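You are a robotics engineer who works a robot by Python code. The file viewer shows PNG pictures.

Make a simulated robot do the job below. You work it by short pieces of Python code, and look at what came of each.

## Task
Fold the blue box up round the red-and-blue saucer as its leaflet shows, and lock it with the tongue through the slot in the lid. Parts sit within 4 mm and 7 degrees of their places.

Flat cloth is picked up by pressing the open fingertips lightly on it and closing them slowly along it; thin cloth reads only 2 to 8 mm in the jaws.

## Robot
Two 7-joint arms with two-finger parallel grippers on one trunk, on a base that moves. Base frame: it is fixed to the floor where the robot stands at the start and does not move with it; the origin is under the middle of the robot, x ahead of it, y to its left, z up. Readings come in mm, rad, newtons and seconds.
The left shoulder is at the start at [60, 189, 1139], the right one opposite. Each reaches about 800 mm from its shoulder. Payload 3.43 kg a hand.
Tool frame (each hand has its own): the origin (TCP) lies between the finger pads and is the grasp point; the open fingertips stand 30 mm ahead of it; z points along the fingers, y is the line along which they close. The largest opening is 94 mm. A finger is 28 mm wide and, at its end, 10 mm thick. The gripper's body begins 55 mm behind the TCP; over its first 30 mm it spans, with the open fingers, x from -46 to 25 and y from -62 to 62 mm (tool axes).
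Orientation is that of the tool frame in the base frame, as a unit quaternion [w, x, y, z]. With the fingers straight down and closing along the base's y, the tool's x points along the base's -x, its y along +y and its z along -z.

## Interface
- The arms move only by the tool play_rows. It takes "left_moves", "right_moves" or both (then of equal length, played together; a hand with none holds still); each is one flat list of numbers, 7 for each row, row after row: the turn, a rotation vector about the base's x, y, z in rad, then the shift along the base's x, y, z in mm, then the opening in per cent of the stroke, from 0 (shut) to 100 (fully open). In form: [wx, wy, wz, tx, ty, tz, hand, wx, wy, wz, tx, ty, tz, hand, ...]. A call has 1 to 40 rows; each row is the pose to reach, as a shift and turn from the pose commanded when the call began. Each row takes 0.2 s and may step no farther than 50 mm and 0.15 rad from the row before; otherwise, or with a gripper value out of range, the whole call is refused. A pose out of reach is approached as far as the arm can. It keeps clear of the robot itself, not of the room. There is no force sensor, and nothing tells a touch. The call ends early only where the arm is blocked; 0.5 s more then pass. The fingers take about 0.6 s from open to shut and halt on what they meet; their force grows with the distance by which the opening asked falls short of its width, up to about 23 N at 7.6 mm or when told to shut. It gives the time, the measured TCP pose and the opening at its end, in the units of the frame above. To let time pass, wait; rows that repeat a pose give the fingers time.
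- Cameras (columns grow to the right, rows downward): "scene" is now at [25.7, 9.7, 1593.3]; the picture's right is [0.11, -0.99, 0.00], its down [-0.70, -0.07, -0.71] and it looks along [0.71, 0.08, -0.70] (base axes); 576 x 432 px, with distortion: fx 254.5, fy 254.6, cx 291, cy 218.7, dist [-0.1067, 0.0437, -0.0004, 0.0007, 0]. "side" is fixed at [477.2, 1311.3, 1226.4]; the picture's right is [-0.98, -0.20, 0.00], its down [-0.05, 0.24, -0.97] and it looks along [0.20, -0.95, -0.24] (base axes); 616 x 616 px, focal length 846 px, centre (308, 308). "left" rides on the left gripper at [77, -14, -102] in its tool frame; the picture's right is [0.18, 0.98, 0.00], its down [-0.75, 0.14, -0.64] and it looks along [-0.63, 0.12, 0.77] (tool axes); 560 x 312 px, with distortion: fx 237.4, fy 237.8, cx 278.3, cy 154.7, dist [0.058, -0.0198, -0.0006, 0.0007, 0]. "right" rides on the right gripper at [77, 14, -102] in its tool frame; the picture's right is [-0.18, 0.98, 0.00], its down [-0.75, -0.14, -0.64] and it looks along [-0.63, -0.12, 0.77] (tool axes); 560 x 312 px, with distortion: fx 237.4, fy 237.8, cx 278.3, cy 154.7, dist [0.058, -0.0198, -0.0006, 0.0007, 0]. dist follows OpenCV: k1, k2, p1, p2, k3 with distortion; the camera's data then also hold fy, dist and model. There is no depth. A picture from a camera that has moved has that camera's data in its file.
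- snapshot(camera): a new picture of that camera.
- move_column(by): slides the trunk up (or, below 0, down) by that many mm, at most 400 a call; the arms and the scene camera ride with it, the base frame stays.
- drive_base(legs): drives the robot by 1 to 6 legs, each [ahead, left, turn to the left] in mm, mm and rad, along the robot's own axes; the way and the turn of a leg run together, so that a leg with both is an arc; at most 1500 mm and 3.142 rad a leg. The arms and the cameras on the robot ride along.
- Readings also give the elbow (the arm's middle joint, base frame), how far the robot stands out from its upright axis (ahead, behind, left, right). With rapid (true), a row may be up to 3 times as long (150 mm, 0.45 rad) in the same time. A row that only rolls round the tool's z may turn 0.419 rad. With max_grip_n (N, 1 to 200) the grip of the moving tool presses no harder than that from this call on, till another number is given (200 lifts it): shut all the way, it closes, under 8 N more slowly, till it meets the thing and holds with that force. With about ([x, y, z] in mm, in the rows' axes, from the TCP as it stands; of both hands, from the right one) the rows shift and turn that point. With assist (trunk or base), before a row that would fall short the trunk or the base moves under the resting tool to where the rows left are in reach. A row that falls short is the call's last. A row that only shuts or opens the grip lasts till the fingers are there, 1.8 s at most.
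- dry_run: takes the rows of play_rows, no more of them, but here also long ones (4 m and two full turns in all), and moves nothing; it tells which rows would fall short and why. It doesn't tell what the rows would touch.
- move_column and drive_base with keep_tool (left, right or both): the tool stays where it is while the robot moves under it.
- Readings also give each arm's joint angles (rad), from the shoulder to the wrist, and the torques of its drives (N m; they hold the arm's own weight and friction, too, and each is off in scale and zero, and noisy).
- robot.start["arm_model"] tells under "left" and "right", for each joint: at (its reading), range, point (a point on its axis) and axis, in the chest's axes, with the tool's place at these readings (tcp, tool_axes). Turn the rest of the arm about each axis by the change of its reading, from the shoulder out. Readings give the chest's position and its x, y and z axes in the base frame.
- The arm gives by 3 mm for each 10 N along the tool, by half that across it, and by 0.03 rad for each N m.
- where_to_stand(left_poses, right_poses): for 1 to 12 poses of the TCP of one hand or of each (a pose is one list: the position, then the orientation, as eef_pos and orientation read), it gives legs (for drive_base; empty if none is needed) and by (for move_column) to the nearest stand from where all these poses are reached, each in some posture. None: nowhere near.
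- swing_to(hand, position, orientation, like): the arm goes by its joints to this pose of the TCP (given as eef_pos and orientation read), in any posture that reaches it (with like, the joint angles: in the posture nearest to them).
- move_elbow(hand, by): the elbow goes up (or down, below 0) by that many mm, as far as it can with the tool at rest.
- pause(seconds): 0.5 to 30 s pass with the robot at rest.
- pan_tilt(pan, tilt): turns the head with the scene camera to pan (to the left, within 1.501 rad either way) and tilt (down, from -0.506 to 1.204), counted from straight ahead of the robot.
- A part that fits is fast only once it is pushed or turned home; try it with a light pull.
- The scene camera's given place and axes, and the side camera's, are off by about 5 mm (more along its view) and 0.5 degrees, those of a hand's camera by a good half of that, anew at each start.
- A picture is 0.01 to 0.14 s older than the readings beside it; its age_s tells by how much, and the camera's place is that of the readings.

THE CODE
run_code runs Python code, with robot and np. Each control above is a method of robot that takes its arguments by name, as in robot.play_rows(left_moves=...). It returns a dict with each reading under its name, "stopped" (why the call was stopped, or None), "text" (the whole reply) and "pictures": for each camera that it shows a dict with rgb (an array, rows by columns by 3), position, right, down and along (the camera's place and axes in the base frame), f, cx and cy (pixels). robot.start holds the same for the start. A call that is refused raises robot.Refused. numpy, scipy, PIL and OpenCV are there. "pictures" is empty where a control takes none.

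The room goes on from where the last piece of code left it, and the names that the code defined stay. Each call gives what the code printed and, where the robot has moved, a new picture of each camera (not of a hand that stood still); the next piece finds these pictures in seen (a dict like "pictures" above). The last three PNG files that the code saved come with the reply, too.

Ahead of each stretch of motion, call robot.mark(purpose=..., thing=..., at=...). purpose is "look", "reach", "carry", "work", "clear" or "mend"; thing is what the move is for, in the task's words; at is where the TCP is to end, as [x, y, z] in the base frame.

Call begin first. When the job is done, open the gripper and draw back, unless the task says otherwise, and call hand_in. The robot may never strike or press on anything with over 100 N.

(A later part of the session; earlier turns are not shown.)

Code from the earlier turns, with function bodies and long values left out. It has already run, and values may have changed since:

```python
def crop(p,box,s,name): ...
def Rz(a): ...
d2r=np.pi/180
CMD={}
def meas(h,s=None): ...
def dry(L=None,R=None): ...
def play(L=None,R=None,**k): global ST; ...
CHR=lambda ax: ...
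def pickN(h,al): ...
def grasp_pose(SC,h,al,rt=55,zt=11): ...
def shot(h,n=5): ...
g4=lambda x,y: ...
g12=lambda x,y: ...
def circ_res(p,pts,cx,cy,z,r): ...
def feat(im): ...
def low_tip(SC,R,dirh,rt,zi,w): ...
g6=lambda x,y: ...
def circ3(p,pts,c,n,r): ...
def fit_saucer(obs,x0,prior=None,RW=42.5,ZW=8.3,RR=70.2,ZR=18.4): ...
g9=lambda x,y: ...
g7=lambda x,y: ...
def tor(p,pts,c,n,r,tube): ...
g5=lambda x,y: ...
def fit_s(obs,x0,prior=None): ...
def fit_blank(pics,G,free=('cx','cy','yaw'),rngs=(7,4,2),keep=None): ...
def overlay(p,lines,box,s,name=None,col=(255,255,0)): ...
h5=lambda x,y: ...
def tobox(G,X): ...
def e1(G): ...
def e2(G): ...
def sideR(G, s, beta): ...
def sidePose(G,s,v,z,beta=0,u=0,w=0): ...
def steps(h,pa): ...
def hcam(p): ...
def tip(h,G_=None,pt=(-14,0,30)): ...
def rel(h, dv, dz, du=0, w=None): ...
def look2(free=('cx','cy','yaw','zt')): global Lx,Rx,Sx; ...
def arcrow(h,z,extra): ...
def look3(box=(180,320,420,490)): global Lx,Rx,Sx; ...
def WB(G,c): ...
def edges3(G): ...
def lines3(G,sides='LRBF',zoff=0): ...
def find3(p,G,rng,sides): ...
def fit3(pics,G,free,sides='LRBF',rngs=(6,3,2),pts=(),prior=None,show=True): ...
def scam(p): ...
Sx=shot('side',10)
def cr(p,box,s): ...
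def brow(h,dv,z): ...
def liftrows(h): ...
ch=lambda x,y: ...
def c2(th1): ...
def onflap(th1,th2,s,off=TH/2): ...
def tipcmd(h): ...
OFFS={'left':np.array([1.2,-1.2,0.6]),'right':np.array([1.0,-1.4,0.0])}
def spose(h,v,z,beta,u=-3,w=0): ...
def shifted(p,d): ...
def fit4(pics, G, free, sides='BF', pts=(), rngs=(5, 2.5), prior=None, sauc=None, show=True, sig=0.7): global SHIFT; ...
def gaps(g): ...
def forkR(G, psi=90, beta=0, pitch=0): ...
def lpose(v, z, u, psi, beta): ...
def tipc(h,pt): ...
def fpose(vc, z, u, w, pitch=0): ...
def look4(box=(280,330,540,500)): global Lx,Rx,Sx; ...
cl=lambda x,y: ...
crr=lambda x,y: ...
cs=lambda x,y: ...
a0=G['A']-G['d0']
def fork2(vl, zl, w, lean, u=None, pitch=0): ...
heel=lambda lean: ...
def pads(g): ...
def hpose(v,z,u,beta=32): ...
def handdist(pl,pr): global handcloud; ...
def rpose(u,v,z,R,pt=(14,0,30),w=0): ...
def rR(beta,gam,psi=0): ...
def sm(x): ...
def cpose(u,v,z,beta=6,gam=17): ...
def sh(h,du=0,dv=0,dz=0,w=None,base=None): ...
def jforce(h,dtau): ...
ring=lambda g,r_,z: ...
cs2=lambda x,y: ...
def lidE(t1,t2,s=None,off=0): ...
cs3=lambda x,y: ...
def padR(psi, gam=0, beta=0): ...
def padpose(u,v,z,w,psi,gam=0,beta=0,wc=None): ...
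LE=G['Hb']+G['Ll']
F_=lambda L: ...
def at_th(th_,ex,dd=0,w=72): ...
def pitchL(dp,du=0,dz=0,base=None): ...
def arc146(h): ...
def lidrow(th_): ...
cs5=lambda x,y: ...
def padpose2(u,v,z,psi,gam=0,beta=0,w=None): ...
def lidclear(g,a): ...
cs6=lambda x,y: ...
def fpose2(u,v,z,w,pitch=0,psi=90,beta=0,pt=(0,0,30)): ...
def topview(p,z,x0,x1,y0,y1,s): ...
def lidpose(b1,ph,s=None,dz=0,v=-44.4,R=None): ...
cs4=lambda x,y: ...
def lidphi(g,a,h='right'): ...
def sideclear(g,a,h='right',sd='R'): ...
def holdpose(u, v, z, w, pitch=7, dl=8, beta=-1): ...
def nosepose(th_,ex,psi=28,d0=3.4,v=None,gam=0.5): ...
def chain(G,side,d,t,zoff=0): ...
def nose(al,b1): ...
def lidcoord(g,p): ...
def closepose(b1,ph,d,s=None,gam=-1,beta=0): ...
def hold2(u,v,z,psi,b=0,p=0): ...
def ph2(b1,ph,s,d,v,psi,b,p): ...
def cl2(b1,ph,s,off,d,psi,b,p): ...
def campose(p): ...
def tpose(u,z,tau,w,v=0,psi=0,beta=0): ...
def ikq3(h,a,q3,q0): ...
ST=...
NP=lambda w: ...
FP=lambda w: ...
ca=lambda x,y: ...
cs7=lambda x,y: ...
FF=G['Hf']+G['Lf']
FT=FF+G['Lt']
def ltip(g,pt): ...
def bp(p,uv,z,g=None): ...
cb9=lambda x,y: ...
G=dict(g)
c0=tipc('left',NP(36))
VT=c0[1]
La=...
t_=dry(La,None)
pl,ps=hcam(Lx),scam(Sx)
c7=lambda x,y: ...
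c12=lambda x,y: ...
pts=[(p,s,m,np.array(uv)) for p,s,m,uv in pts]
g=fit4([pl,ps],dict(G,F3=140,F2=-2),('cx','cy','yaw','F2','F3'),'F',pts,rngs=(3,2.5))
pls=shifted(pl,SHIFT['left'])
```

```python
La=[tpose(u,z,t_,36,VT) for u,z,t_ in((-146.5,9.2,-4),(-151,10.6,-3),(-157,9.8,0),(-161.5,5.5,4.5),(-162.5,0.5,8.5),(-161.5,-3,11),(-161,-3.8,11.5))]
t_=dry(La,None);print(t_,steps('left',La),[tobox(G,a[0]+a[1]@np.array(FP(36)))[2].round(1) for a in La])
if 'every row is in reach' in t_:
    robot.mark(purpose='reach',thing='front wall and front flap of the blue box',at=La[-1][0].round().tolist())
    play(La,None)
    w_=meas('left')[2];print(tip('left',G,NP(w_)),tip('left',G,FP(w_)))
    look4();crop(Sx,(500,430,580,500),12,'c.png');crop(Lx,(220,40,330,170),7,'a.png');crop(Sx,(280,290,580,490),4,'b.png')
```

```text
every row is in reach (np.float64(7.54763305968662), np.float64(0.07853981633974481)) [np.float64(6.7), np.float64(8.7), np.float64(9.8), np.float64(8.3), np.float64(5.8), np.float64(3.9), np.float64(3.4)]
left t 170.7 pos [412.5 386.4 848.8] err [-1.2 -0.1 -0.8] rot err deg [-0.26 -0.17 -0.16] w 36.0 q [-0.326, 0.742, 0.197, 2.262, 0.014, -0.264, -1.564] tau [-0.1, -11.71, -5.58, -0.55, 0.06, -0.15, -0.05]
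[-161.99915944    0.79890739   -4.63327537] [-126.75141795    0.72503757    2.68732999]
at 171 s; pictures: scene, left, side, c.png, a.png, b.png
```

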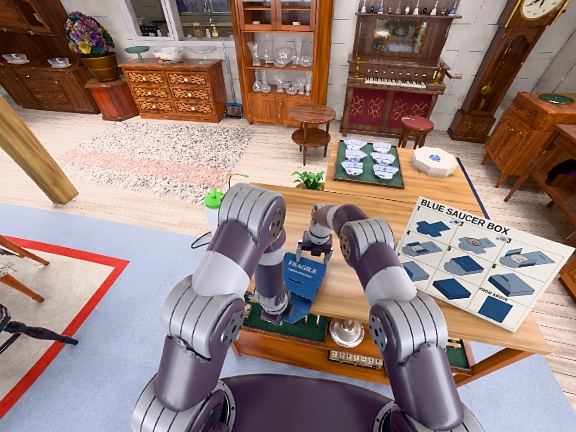

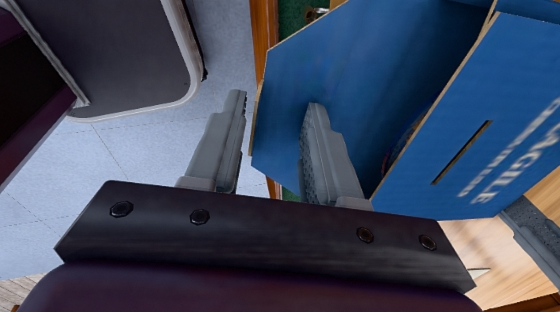

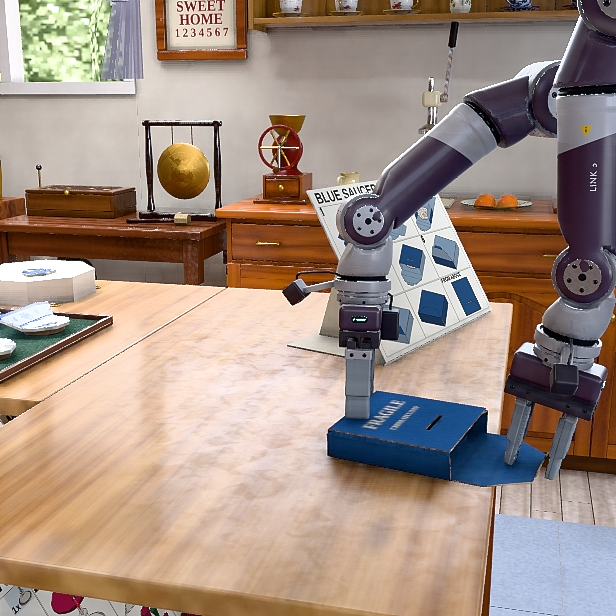

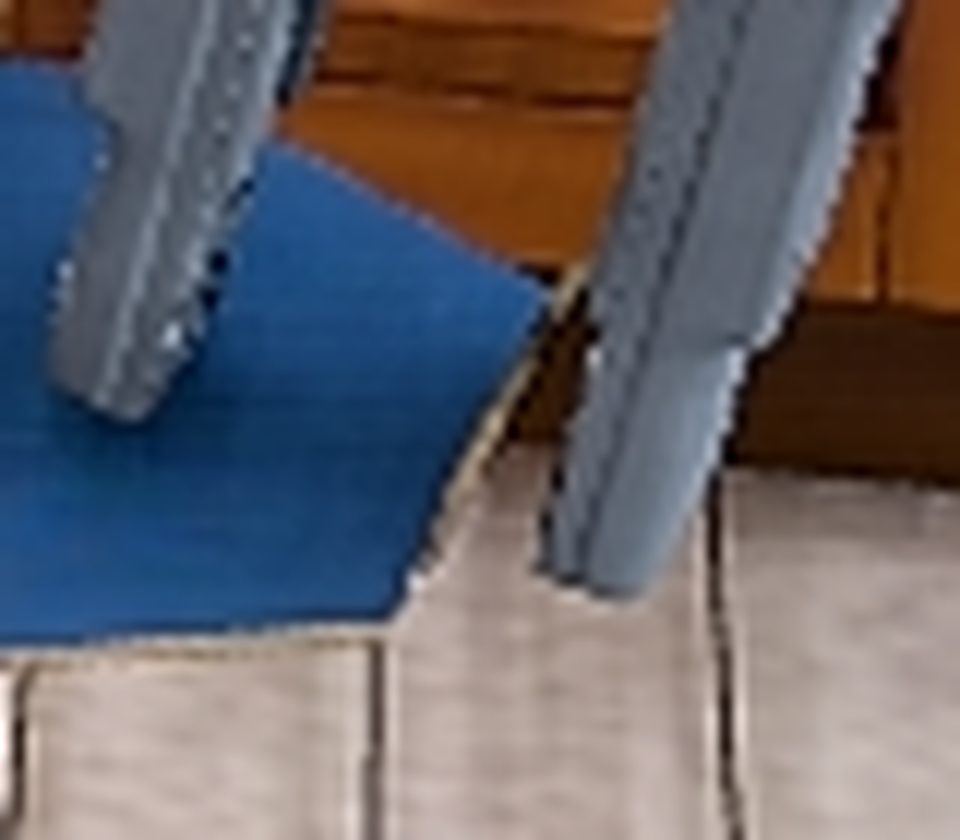

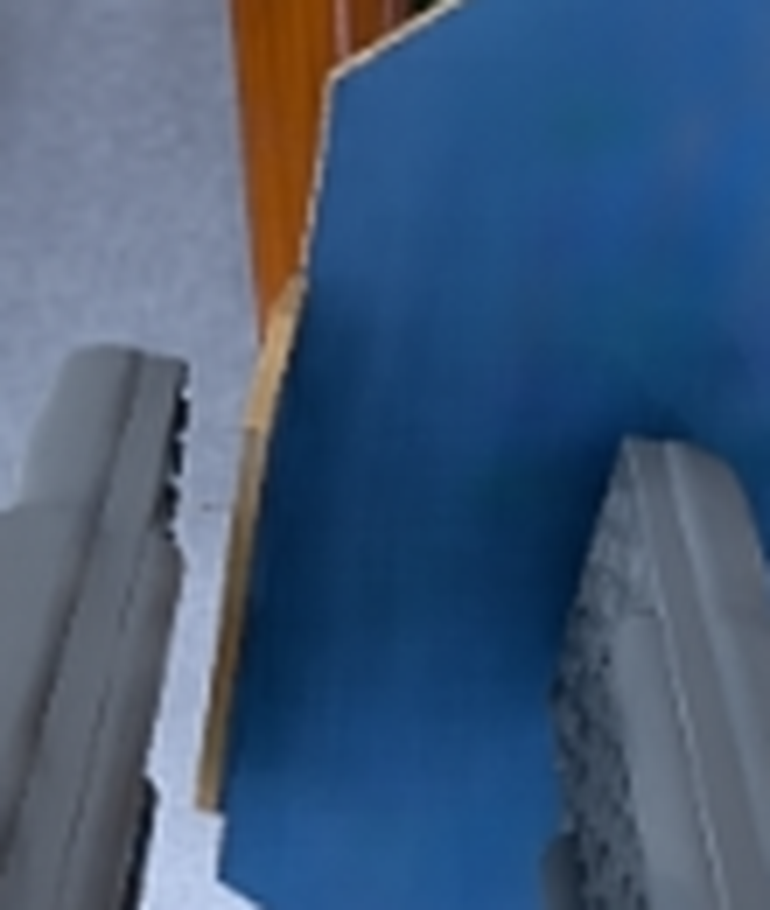

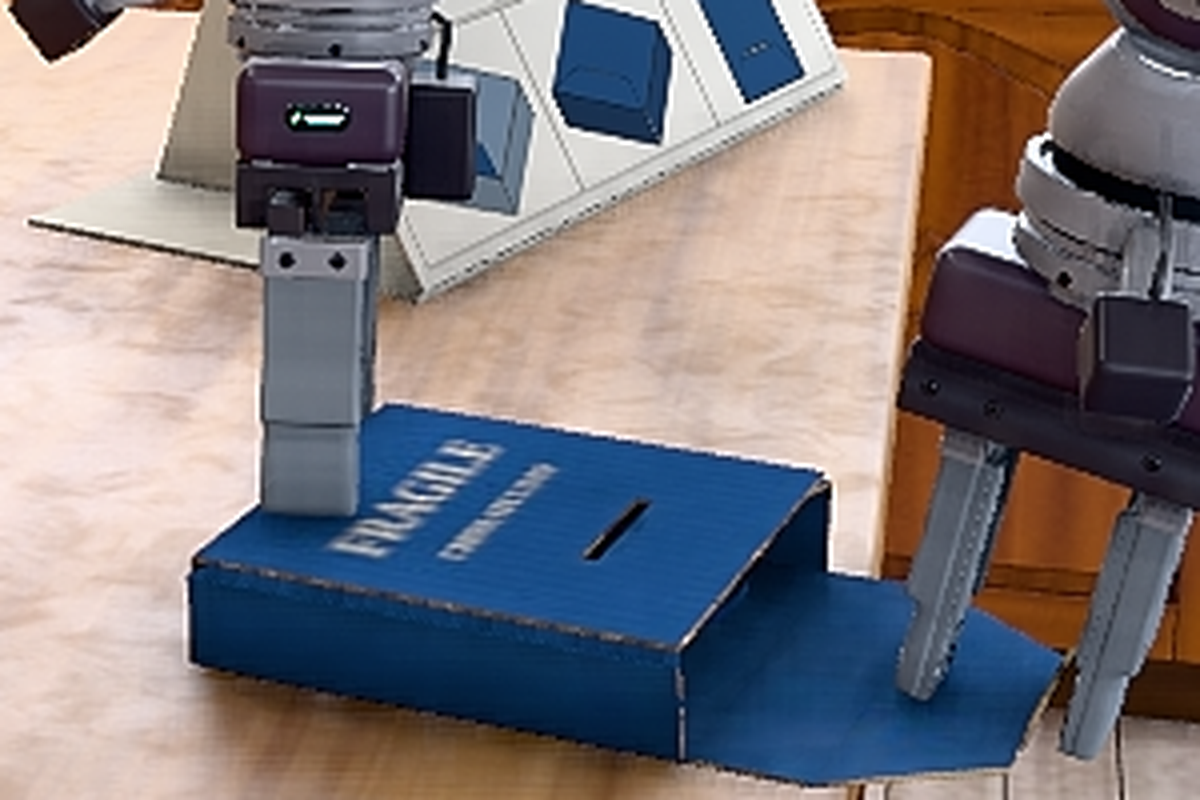

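```python
pl,ps=hcam(Lx),scam(Sx)
pts=[(pl,'F',(FF-.01,40),c7(329,76)),(pl,'F',(FF-.01,-40),c7(216,878)),(pl,'F',(FT,19),c7(252,428)),(pl,'F',(FF+8.3,-25),c7(208,808)),(pl,'F',(FF+.01,25),c7(302,276)),
     (ps,'F',(FF-.01,40),c12(388,628)),(ps,'F',(FF+.01,25),c12(420,575)),(ps,'F',(FT,19),c12(497,418)),(ps,'F',(FT,-19),c12(578,270)),(ps,'F',(G['Hf'],G['Wf']),cs4(810,783)),(ps,'L',(0.01,-a0),cs4(682,759)),(ps,'B',(0.01,G['Wb']),cs4(191,659)),(ps,'B',(LE,G['Wb']),cs4(679,648)),(ps,'B',(LE,-G['Wb']),cs4(823,471))]
pts=[(p,s,m,np.array(uv)) for p,s,m,uv in pts]
g=fit4([pl,ps],dict(G,F3=72,F2=0),('cx','cy','yaw','F2','F3','B1','B2'),'F',pts,rngs=(3,2.5))
pls=shifted(pl,SHIFT['left'])
print('near',ltip(g,NP(36)).round(1),'far',ltip(g,FP(36)).round(1),'root',np.round(chain(g,'F',FF,0),1),'tip',np.round(chain(g,'F',FT,0),1),'cmd',tipc('left',NP(36)).round(1))
overlay(pls,lines3(g),(220,40,330,170),7,'a.png');overlay(ps,lines3(g),(500,430,580,500),12,'c.png');overlay(pls,lines3(g),(360,0,560,230),4,'b.png')
```

```text
cx=557.7±0.4 cy=346.4±0.7 yaw=-0.2572±0.004 F2=-2.1±0.6 F3=71.3±1.4 B1=90.1±1.1 B2=89.9±1.2 [12, 30] rms 0.58 shifts [ 0.6 -0.2  0.5 -0.1  0.  -0. ]
point residuals [(1.2, 0.3), (0.1, -0.5), (0.3, 0.3), (0.6, 1.2), (0.7, 0.1), (-0.8, 0.3), (-0.4, -0.6), (-0.0, -0.4), (0.2, -0.5), (0.8, 0.2), (-0.1, -0.4), (0.1, 0.1), (-0.4, -0.3), (0.4, 0.4)]
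near [-161.4    1.6   -4.1] far [-126.2    1.7    3.2] root [-154.     0.    -0.7] tip [-159.3    0.    13.3] cmd [-161.     1.2   -3.8]
at 171 s; pictures: a.png, c.png, b.png
```

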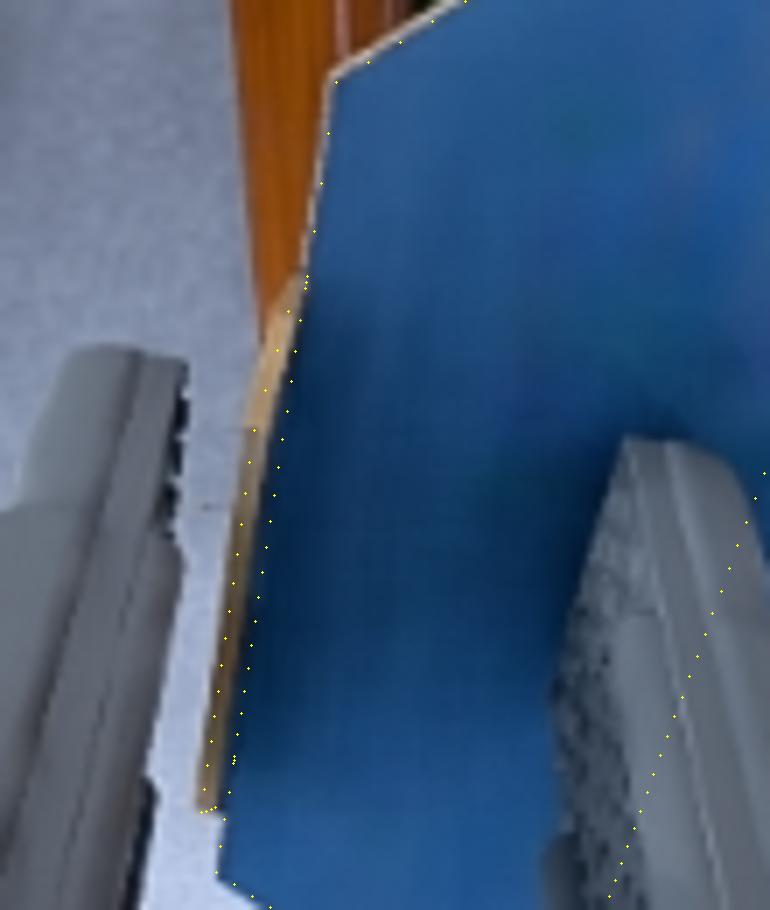

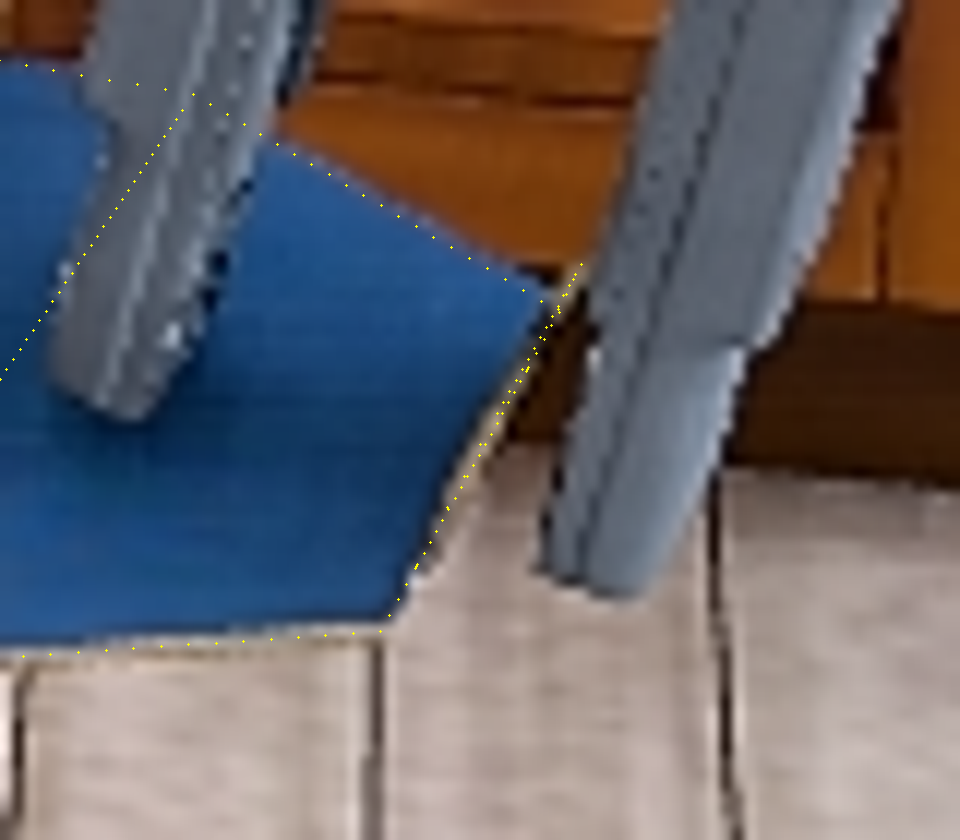

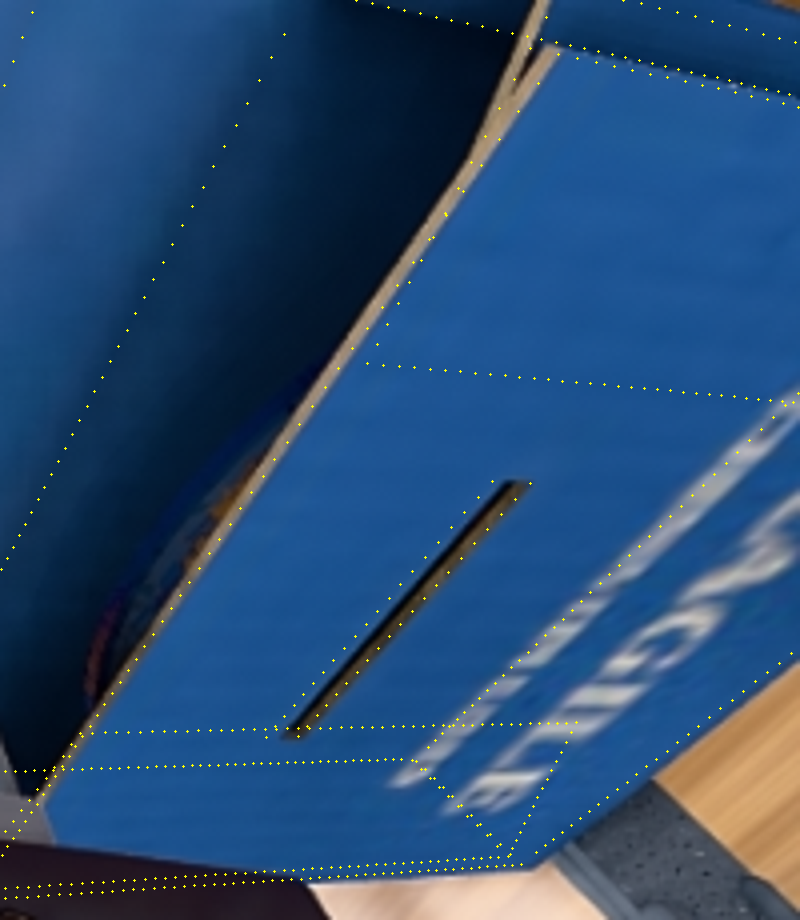

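```python
G=dict(g);VT=1.5
La=[tpose(u,z,t_,36,VT) for u,z,t_ in((-162,0,8),(-162.5,6.5,2),(-158.5,11,-2.5),(-153,12,-3),(-147.8,11.2,-2),(-143.3,9.2,0),(-140,6.5,2),(-138.5,4.3,3.3),(-138.2,3.0,4))]
t_=dry(La,None);print(t_,steps('left',La),[tobox(G,a[0]+a[1]@np.array(FP(36)))[2].round(1) for a in La])
if 'every row is in reach' in t_:
    robot.mark(purpose='work',thing='tongue of the blue box',at=La[-1][0].round().tolist())
    play(La,None)
    w_=meas('left')[2];print(tip('left',G,NP(w_)),tip('left',G,FP(w_)))
    look4();crop(Sx,(500,430,580,500),12,'c.png');crop(Lx,(200,30,330,170),7,'a.png');crop(Sx,(280,290,580,490),4,'b.png')
```

```text
every row is in reach (np.float64(7.055423539914341), np.float64(0.10471975511965981)) [np.float64(5.0), np.float64(7.8), np.float64(9.4), np.float64(10.1), np.float64(9.9), np.float64(9.2), np.float64(7.8), np.float64(6.4), np.float64(5.5)]
left t 172.9 pos [439.9 379.3 854.6] err [0.1 0.3 0. ] rot err deg [-0.08 -0.16  0.1 ] w 35.6 q [-0.323, 0.794, 0.106, 2.108, -0.021, 0.059, -1.534] tau [0.49, -12.03, -5.58, -1.37, 0.07, 0.05, -0.08]
[-137.8649632     1.79380646    2.98473379] [-102.35932639    1.85972916    5.57421423]
at 173 s; pictures: scene, left, side, c.png, a.png, b.png
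```

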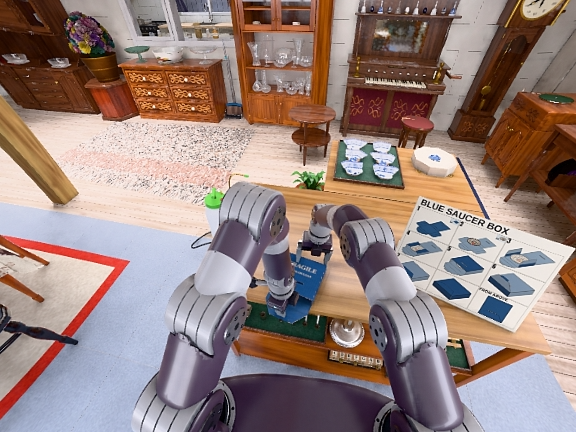

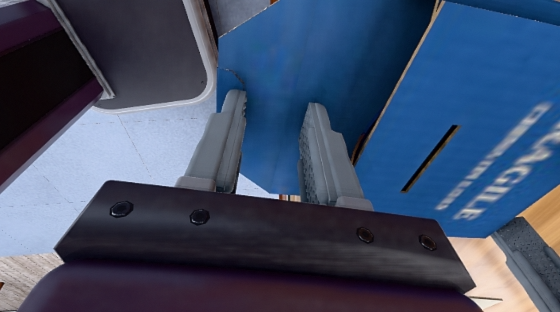

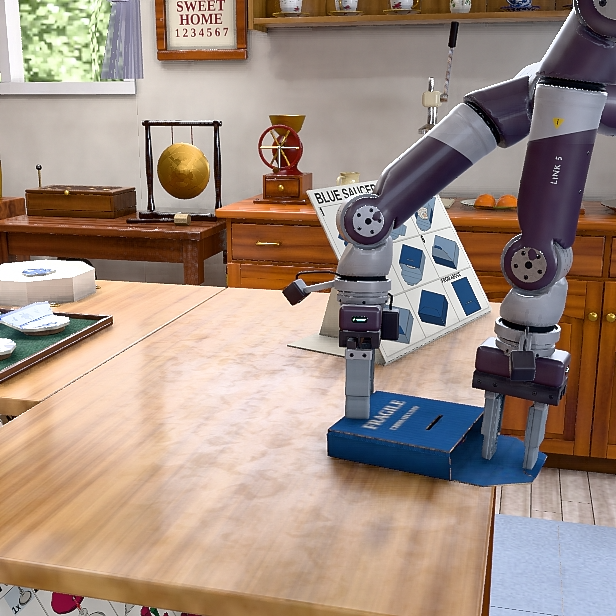

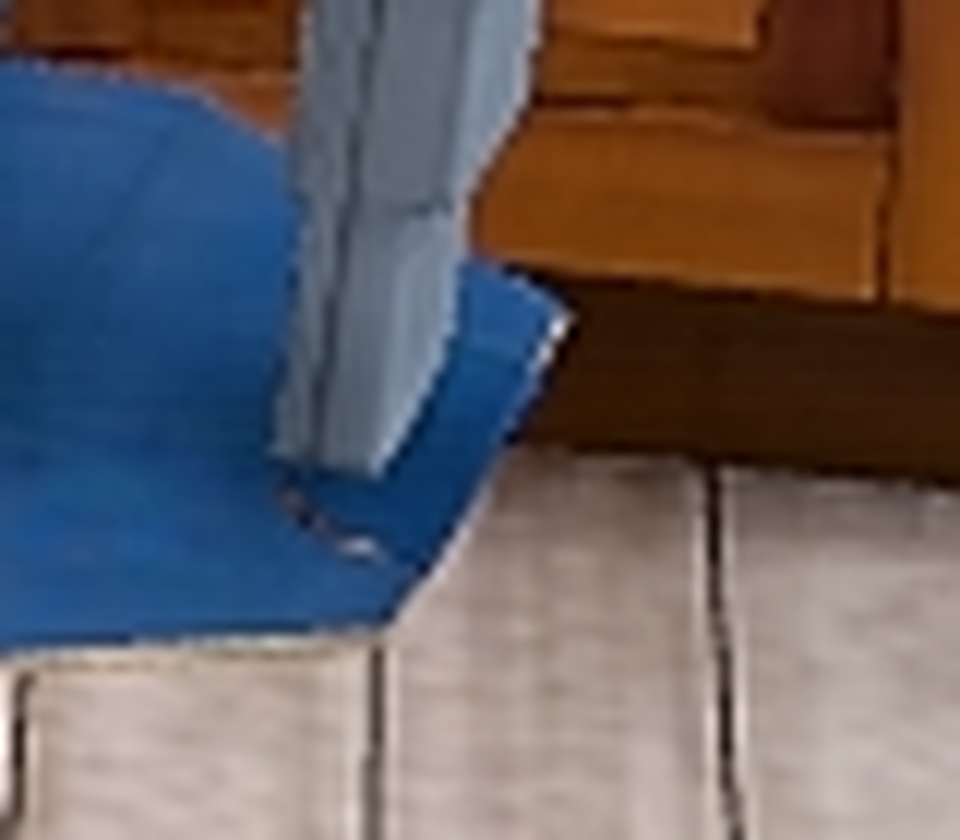

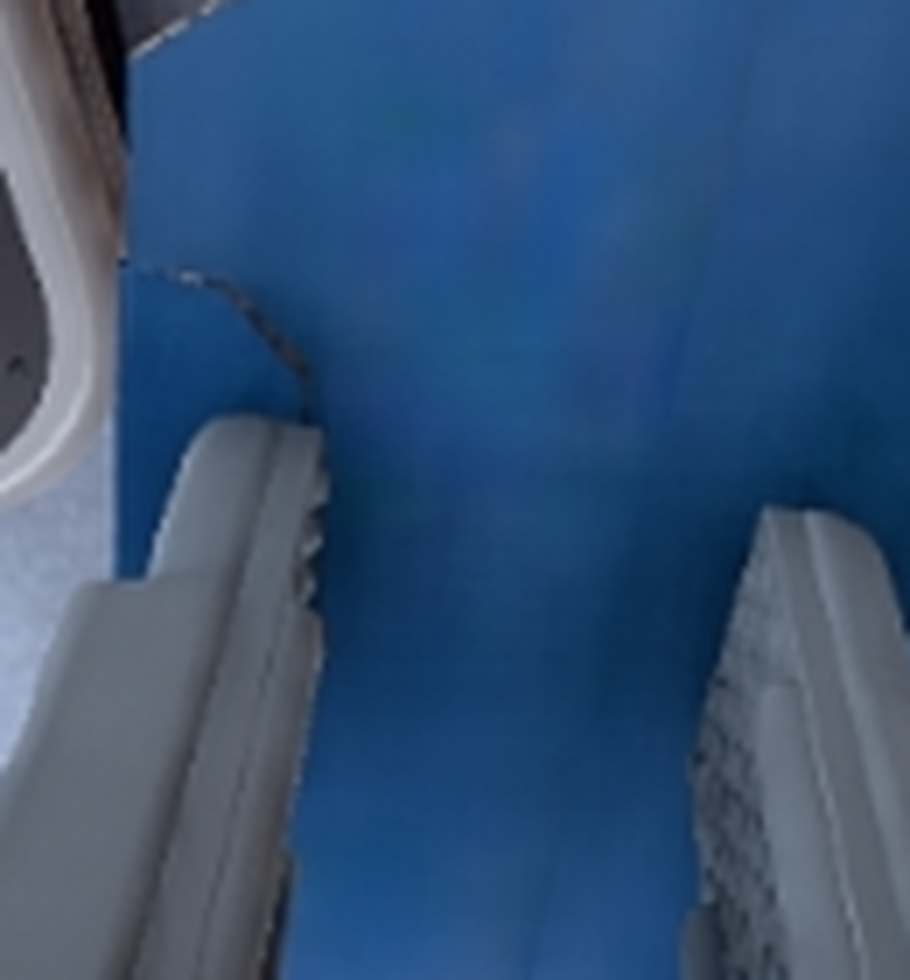

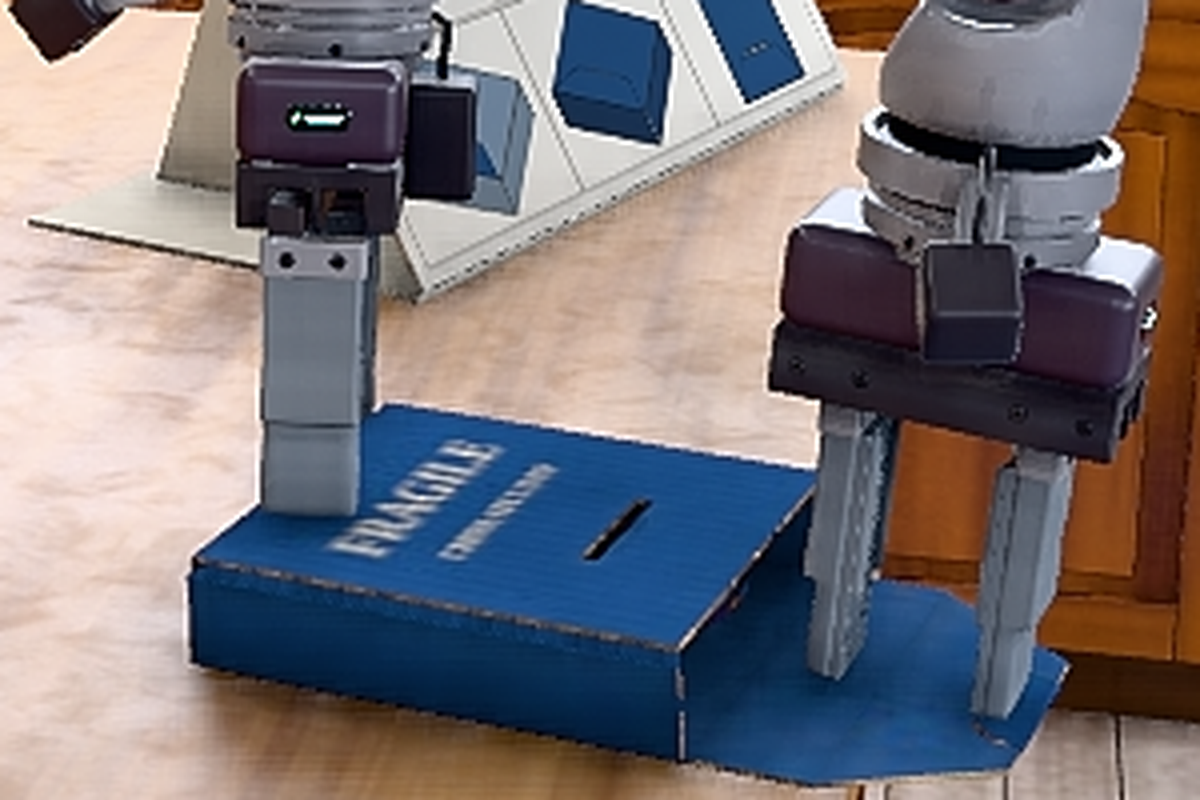

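```python
La=[tpose(u,z,t_,36,VT) for u,z,t_ in((-138.2,1.5,4.5),(-138.2,0.6,4.7),(-138.4,1.5,4.5),(-140.5,6.5,3),(-146,11,2),(-153.5,12,2.5),(-160,8.5,5),(-161.5,2,8.5),(-160,-2.8,11),(-159,-4.2,12))]
t_=dry(La,None);print(t_,steps('left',La),[tobox(G,a[0]+a[1]@np.array(FP(36)))[2].round(1) for a in La])
if 'every row is in reach' in t_:
    play(La[:3]+La[3:],None)
    w_=meas('left')[2];print(tip('left',G,NP(w_)),tip('left',G,FP(w_)))
    look4();crop(Sx,(500,430,580,500),12,'c.png');crop(Lx,(220,40,330,170),7,'a.png');crop(Sx,(280,290,580,490),4,'b.png')
```

```text
every row is in reach (np.float64(8.342093011837882), np.float64(0.06108652381980151)) [np.float64(4.3), np.float64(3.5), np.float64(4.3), np.float64(8.4), np.float64(12.3), np.float64(13.6), np.float64(11.6), np.float64(7.3), np.float64(4.1), np.float64(3.3)]
left t 175.1 pos [414.3 385.9 848.2] err [-1.   0.5 -1.1] rot err deg [-0.08  0.05  0.01] w 36.0 q [-0.328, 0.731, 0.227, 2.238, 0.016, -0.262, -1.564] tau [0.22, -11.31, -5.3, -0.36, 0.09, -0.17, -0.07]
[-160.11773972    1.65692487   -5.28083102] [-124.90051037    1.67649371    2.18551843]
at 175 s; pictures: scene, left, side, c.png, a.png, b.png
```

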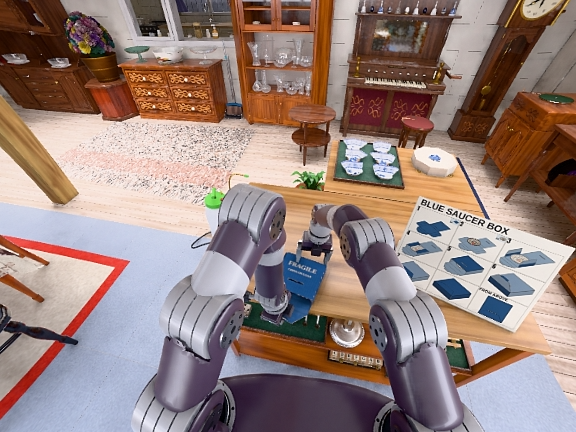

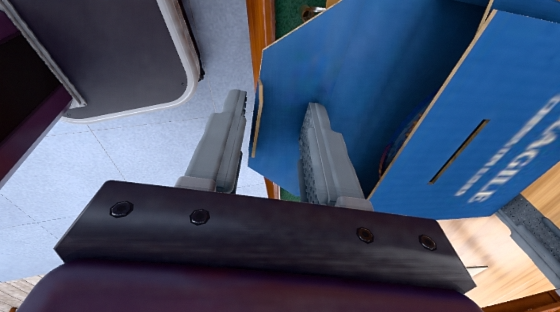

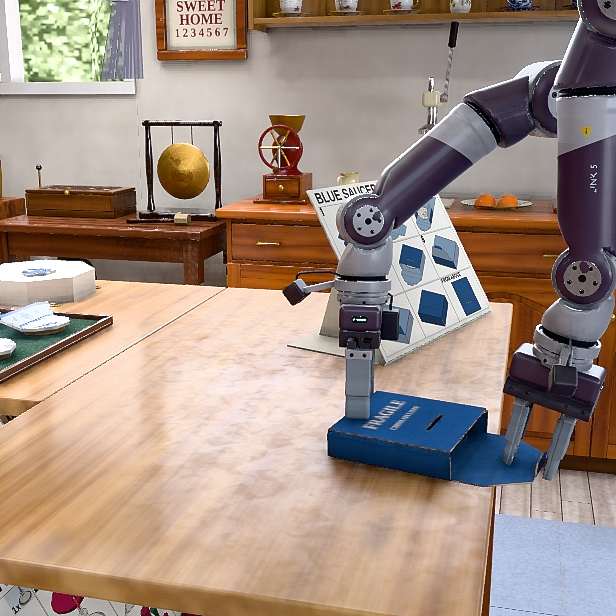

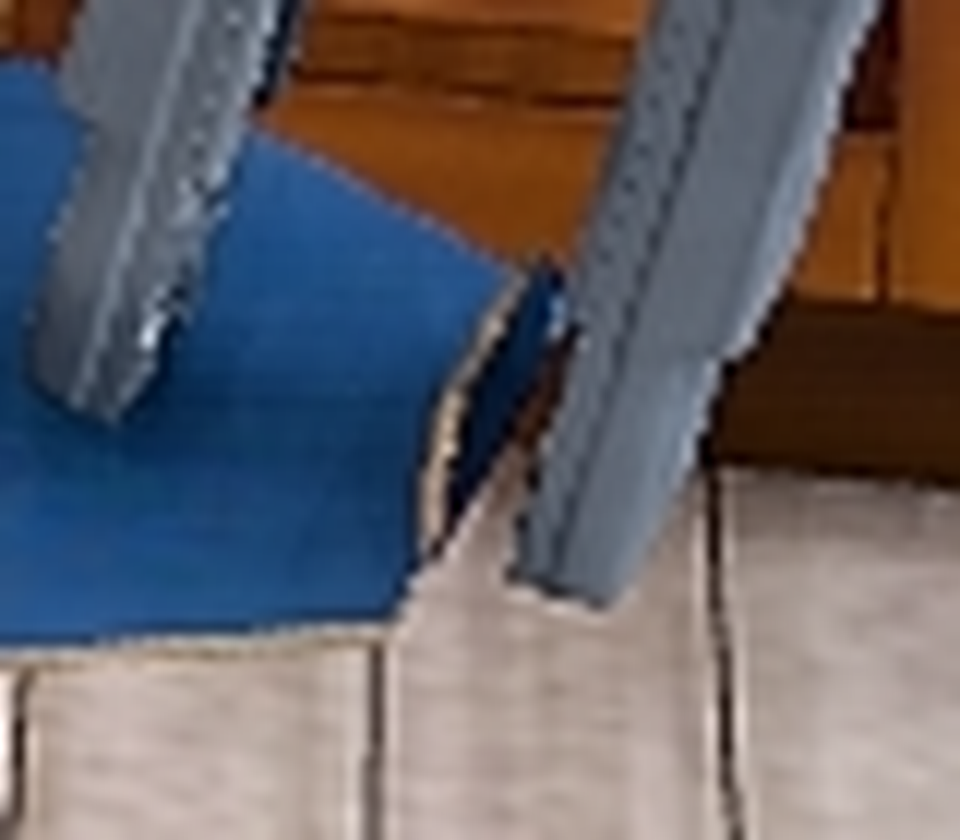

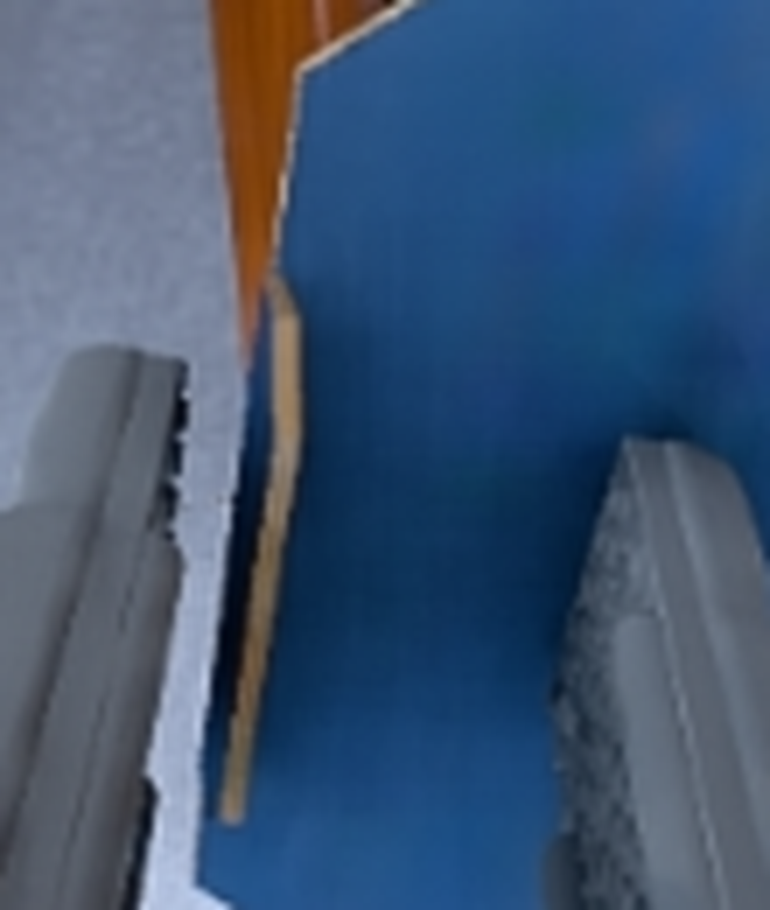

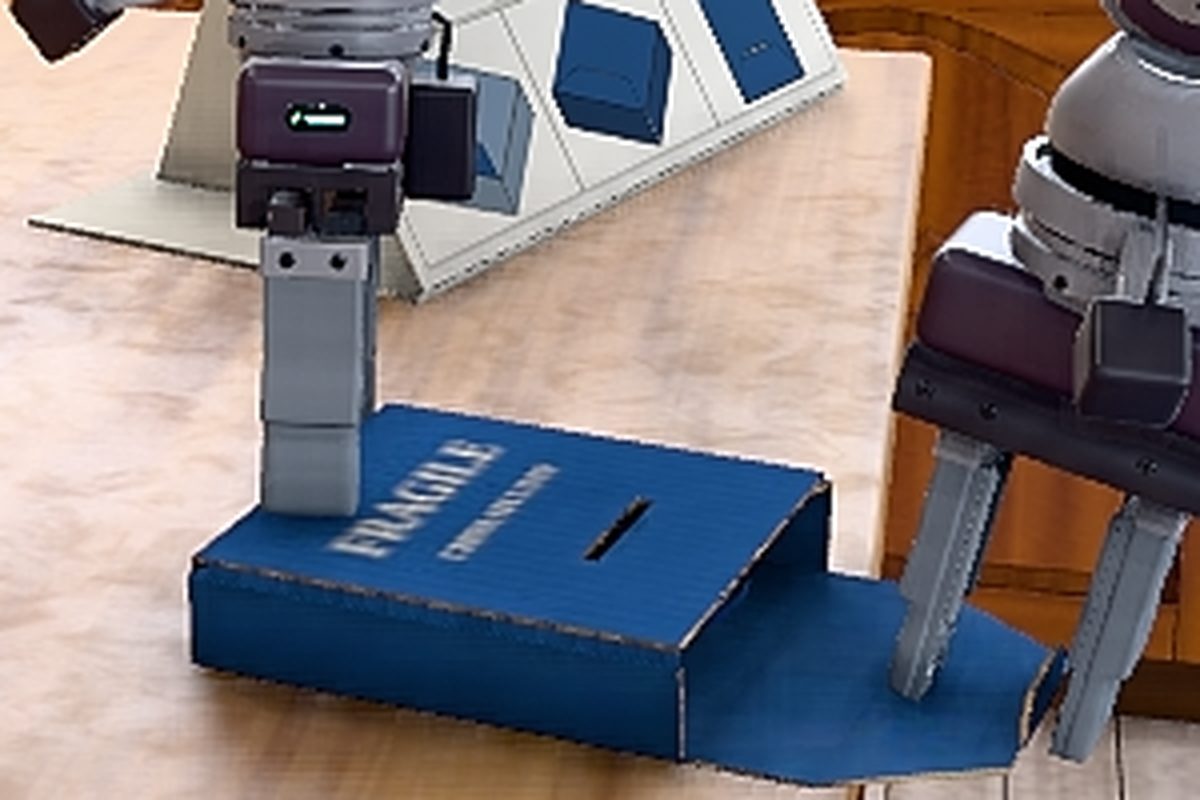

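```python
pl,ps=hcam(Lx),scam(Sx)
pts=[(pl,'F',(FF-.01,40),c7(297,70)),(pl,'F',(FF-.01,-40),c7(196,885)),(pl,'F',(FT,19),c7(289,448)),(pl,'F',(FF+8.3,-25),c7(230,824)),(pl,'F',(FF+.01,25),c7(274,270)),(pl,'F',(FF+8.3,25),c7(289,313)),
     (ps,'F',(FF-.01,40),c12(388,630)),(ps,'F',(FF+.01,25),c12(420,575)),(ps,'F',(FT,19),c12(448,408)),(ps,'F',(G['Hf'],G['Wf']),cs4(810,783)),(ps,'L',(0.01,-a0),cs4(682,759)),(ps,'B',(0.01,G['Wb']),cs4(192,659)),(ps,'B',(LE,G['Wb']),cs4(679,648)),(ps,'B',(LE,-G['Wb']),cs4(823,471))]
pts=[(p,s,m,np.array(uv)) for p,s,m,uv in pts]
g=fit4([pl,ps],dict(G,F3=90,F2=0),('cx','cy','yaw','F2','F3','B1','B2'),'F',pts,rngs=(3,2.5))
pls=shifted(pl,SHIFT['left'])
print('near',ltip(g,NP(36)).round(1),'far',ltip(g,FP(36)).round(1),'root',np.round(chain(g,'F',FF,0),1),'tip',np.round(chain(g,'F',FT,0),1),'cmd',tipc('left',NP(36)).round(1))
overlay(pls,lines3(g),(220,40,330,170),7,'a.png');overlay(ps,lines3(g),(500,430,580,500),12,'c.png')
print(meas('right')[0]-CMD['right'][0],ST['right_joint torques'])
```

```text
cx=557.7±0.4 cy=347.4±0.7 yaw=-0.2532±0.004 F2=-1.6±0.6 F3=89.9±1.4 B1=90.1±1.1 B2=89.9±1.1 [8, 31] rms 0.56 shifts [ 0.9 -0.5  0.1 -0.1  0.1 -0.1]
point residuals [(1.0, 0.2), (0.0, -0.6), (0.2, -1.0), (-1.6, 0.3), (0.4, 0.6), (0.1, 1.4), (-0.5, 0.0), (-0.2, -0.7), (-0.1, -1.4), (1.1, 0.5), (0.2, -0.1), (-0.3, 0.6), (-0.1, -0.3), (0.2, 0.3)]
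near [-158.9    1.1   -5.2] far [-123.7    0.9    2.3] root [-154.     0.    -0.3] tip [-154.4    0.    14.7] cmd [-159.     1.5   -4.2]
[1.37027751 1.1054371  5.92870252] [-0.35, -13.11, -5.38, -1.57, -0.23, 0.32, 0.07]
at 175 s; pictures: a.png, c.png
```

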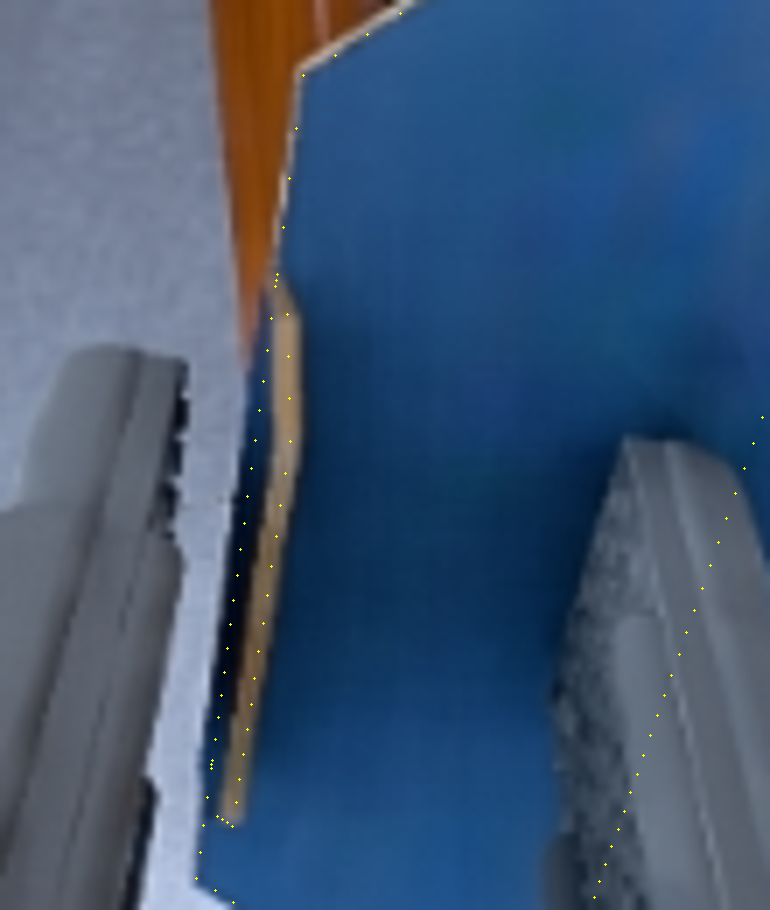

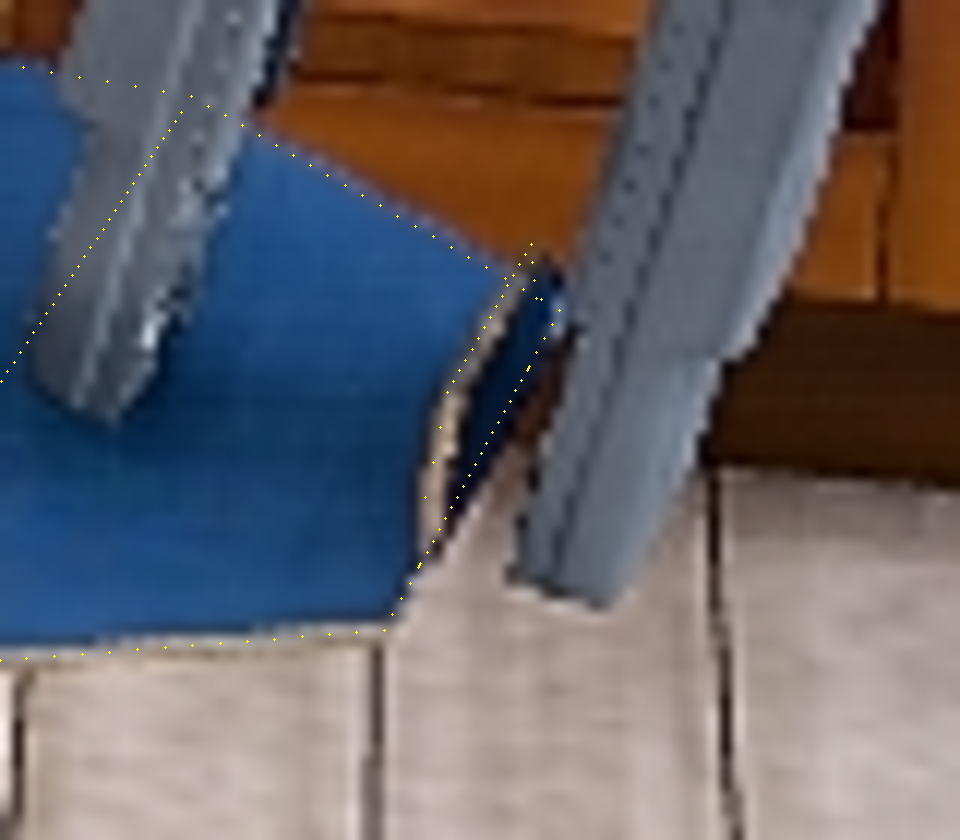

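```python
G=dict(g);OFFS['left']=np.array([0,-0.3,-0.7]);VT=1.2
def fnose(th_,ex,tau,d0=5.0,f2=0):
    P=np.array(chain(dict(G,F1=th_,F2=f2),'F',FF,0));return tpose(P[0]-0.9+ex+d0*np.tan(tau*d2r),P[2]-d0,tau,36,VT)
La=[fnose(*x) for x in((0,-1.5,12,5,-1.6),(0,2.2,12,5,-1.6),(0.8,4.3,12,5,-1),(3.5,5.2,11.7,5,0),(7.5,5.5,11.3,5,1),(12.5,5.5,10.8,5,2),(18.5,5.3,10.2,5,2),(25.5,4.8,9.5,5,2),(33,4.1,8.8,5,2),(40,3.3,8.3,5,2),(44,2.8,8,5,2))]
t_=dry(La,None);print(t_,steps('left',La),[tobox(G,a[0]+a[1]@np.array(NP(36)))[[0,2]].round(1) for a in La])
if 'every row is in reach' in t_:
    robot.mark(purpose='work',thing='front wall of the blue box',at=La[-1][0].round().tolist())
    play(La,None)
    w_=meas('left')[2];print(tip('left',G,NP(w_)),tip('left',G,FP(w_)))
    look4();crop(Sx,(420,380,560,500),8,'c.png');crop(Lx,(160,0,560,230),3,'a.png');crop(Sx,(280,290,580,490),4,'b.png')
```

```text
every row is in reach (np.float64(10.026687915160187), np.float64(0.012217304763960338)) [array([-155.3,   -4.6]), array([-151.6,   -4.6]), array([-149.6,   -3.1]), array([-148.5,    1.4]), array([-147.6,    7.7]), array([-146.2,   15.2]), array([-144.1,   23.1]), array([-140.9,   32. ]), array([-136.4,   41. ]), array([-131.4,   48.6]), array([-128.1,   52.6])]
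left t 177.9 pos [445.9 378.  904.5] err [-1.4  0.4 -0.8] rot err deg [-0.1   0.16 -0.09] w 36.4 q [-0.323, 0.634, 0.106, 2.168, -0.017, 0.096, -1.538] tau [-0.58, -11.85, -6.66, -2.99, 0.23, -0.54, -0.21]
[-129.84716081    1.50456948   51.8909313 ] [-93.78990598   1.46314531  56.87416902]
at 178 s; pictures: scene, left, side, c.png, a.png, b.png
```

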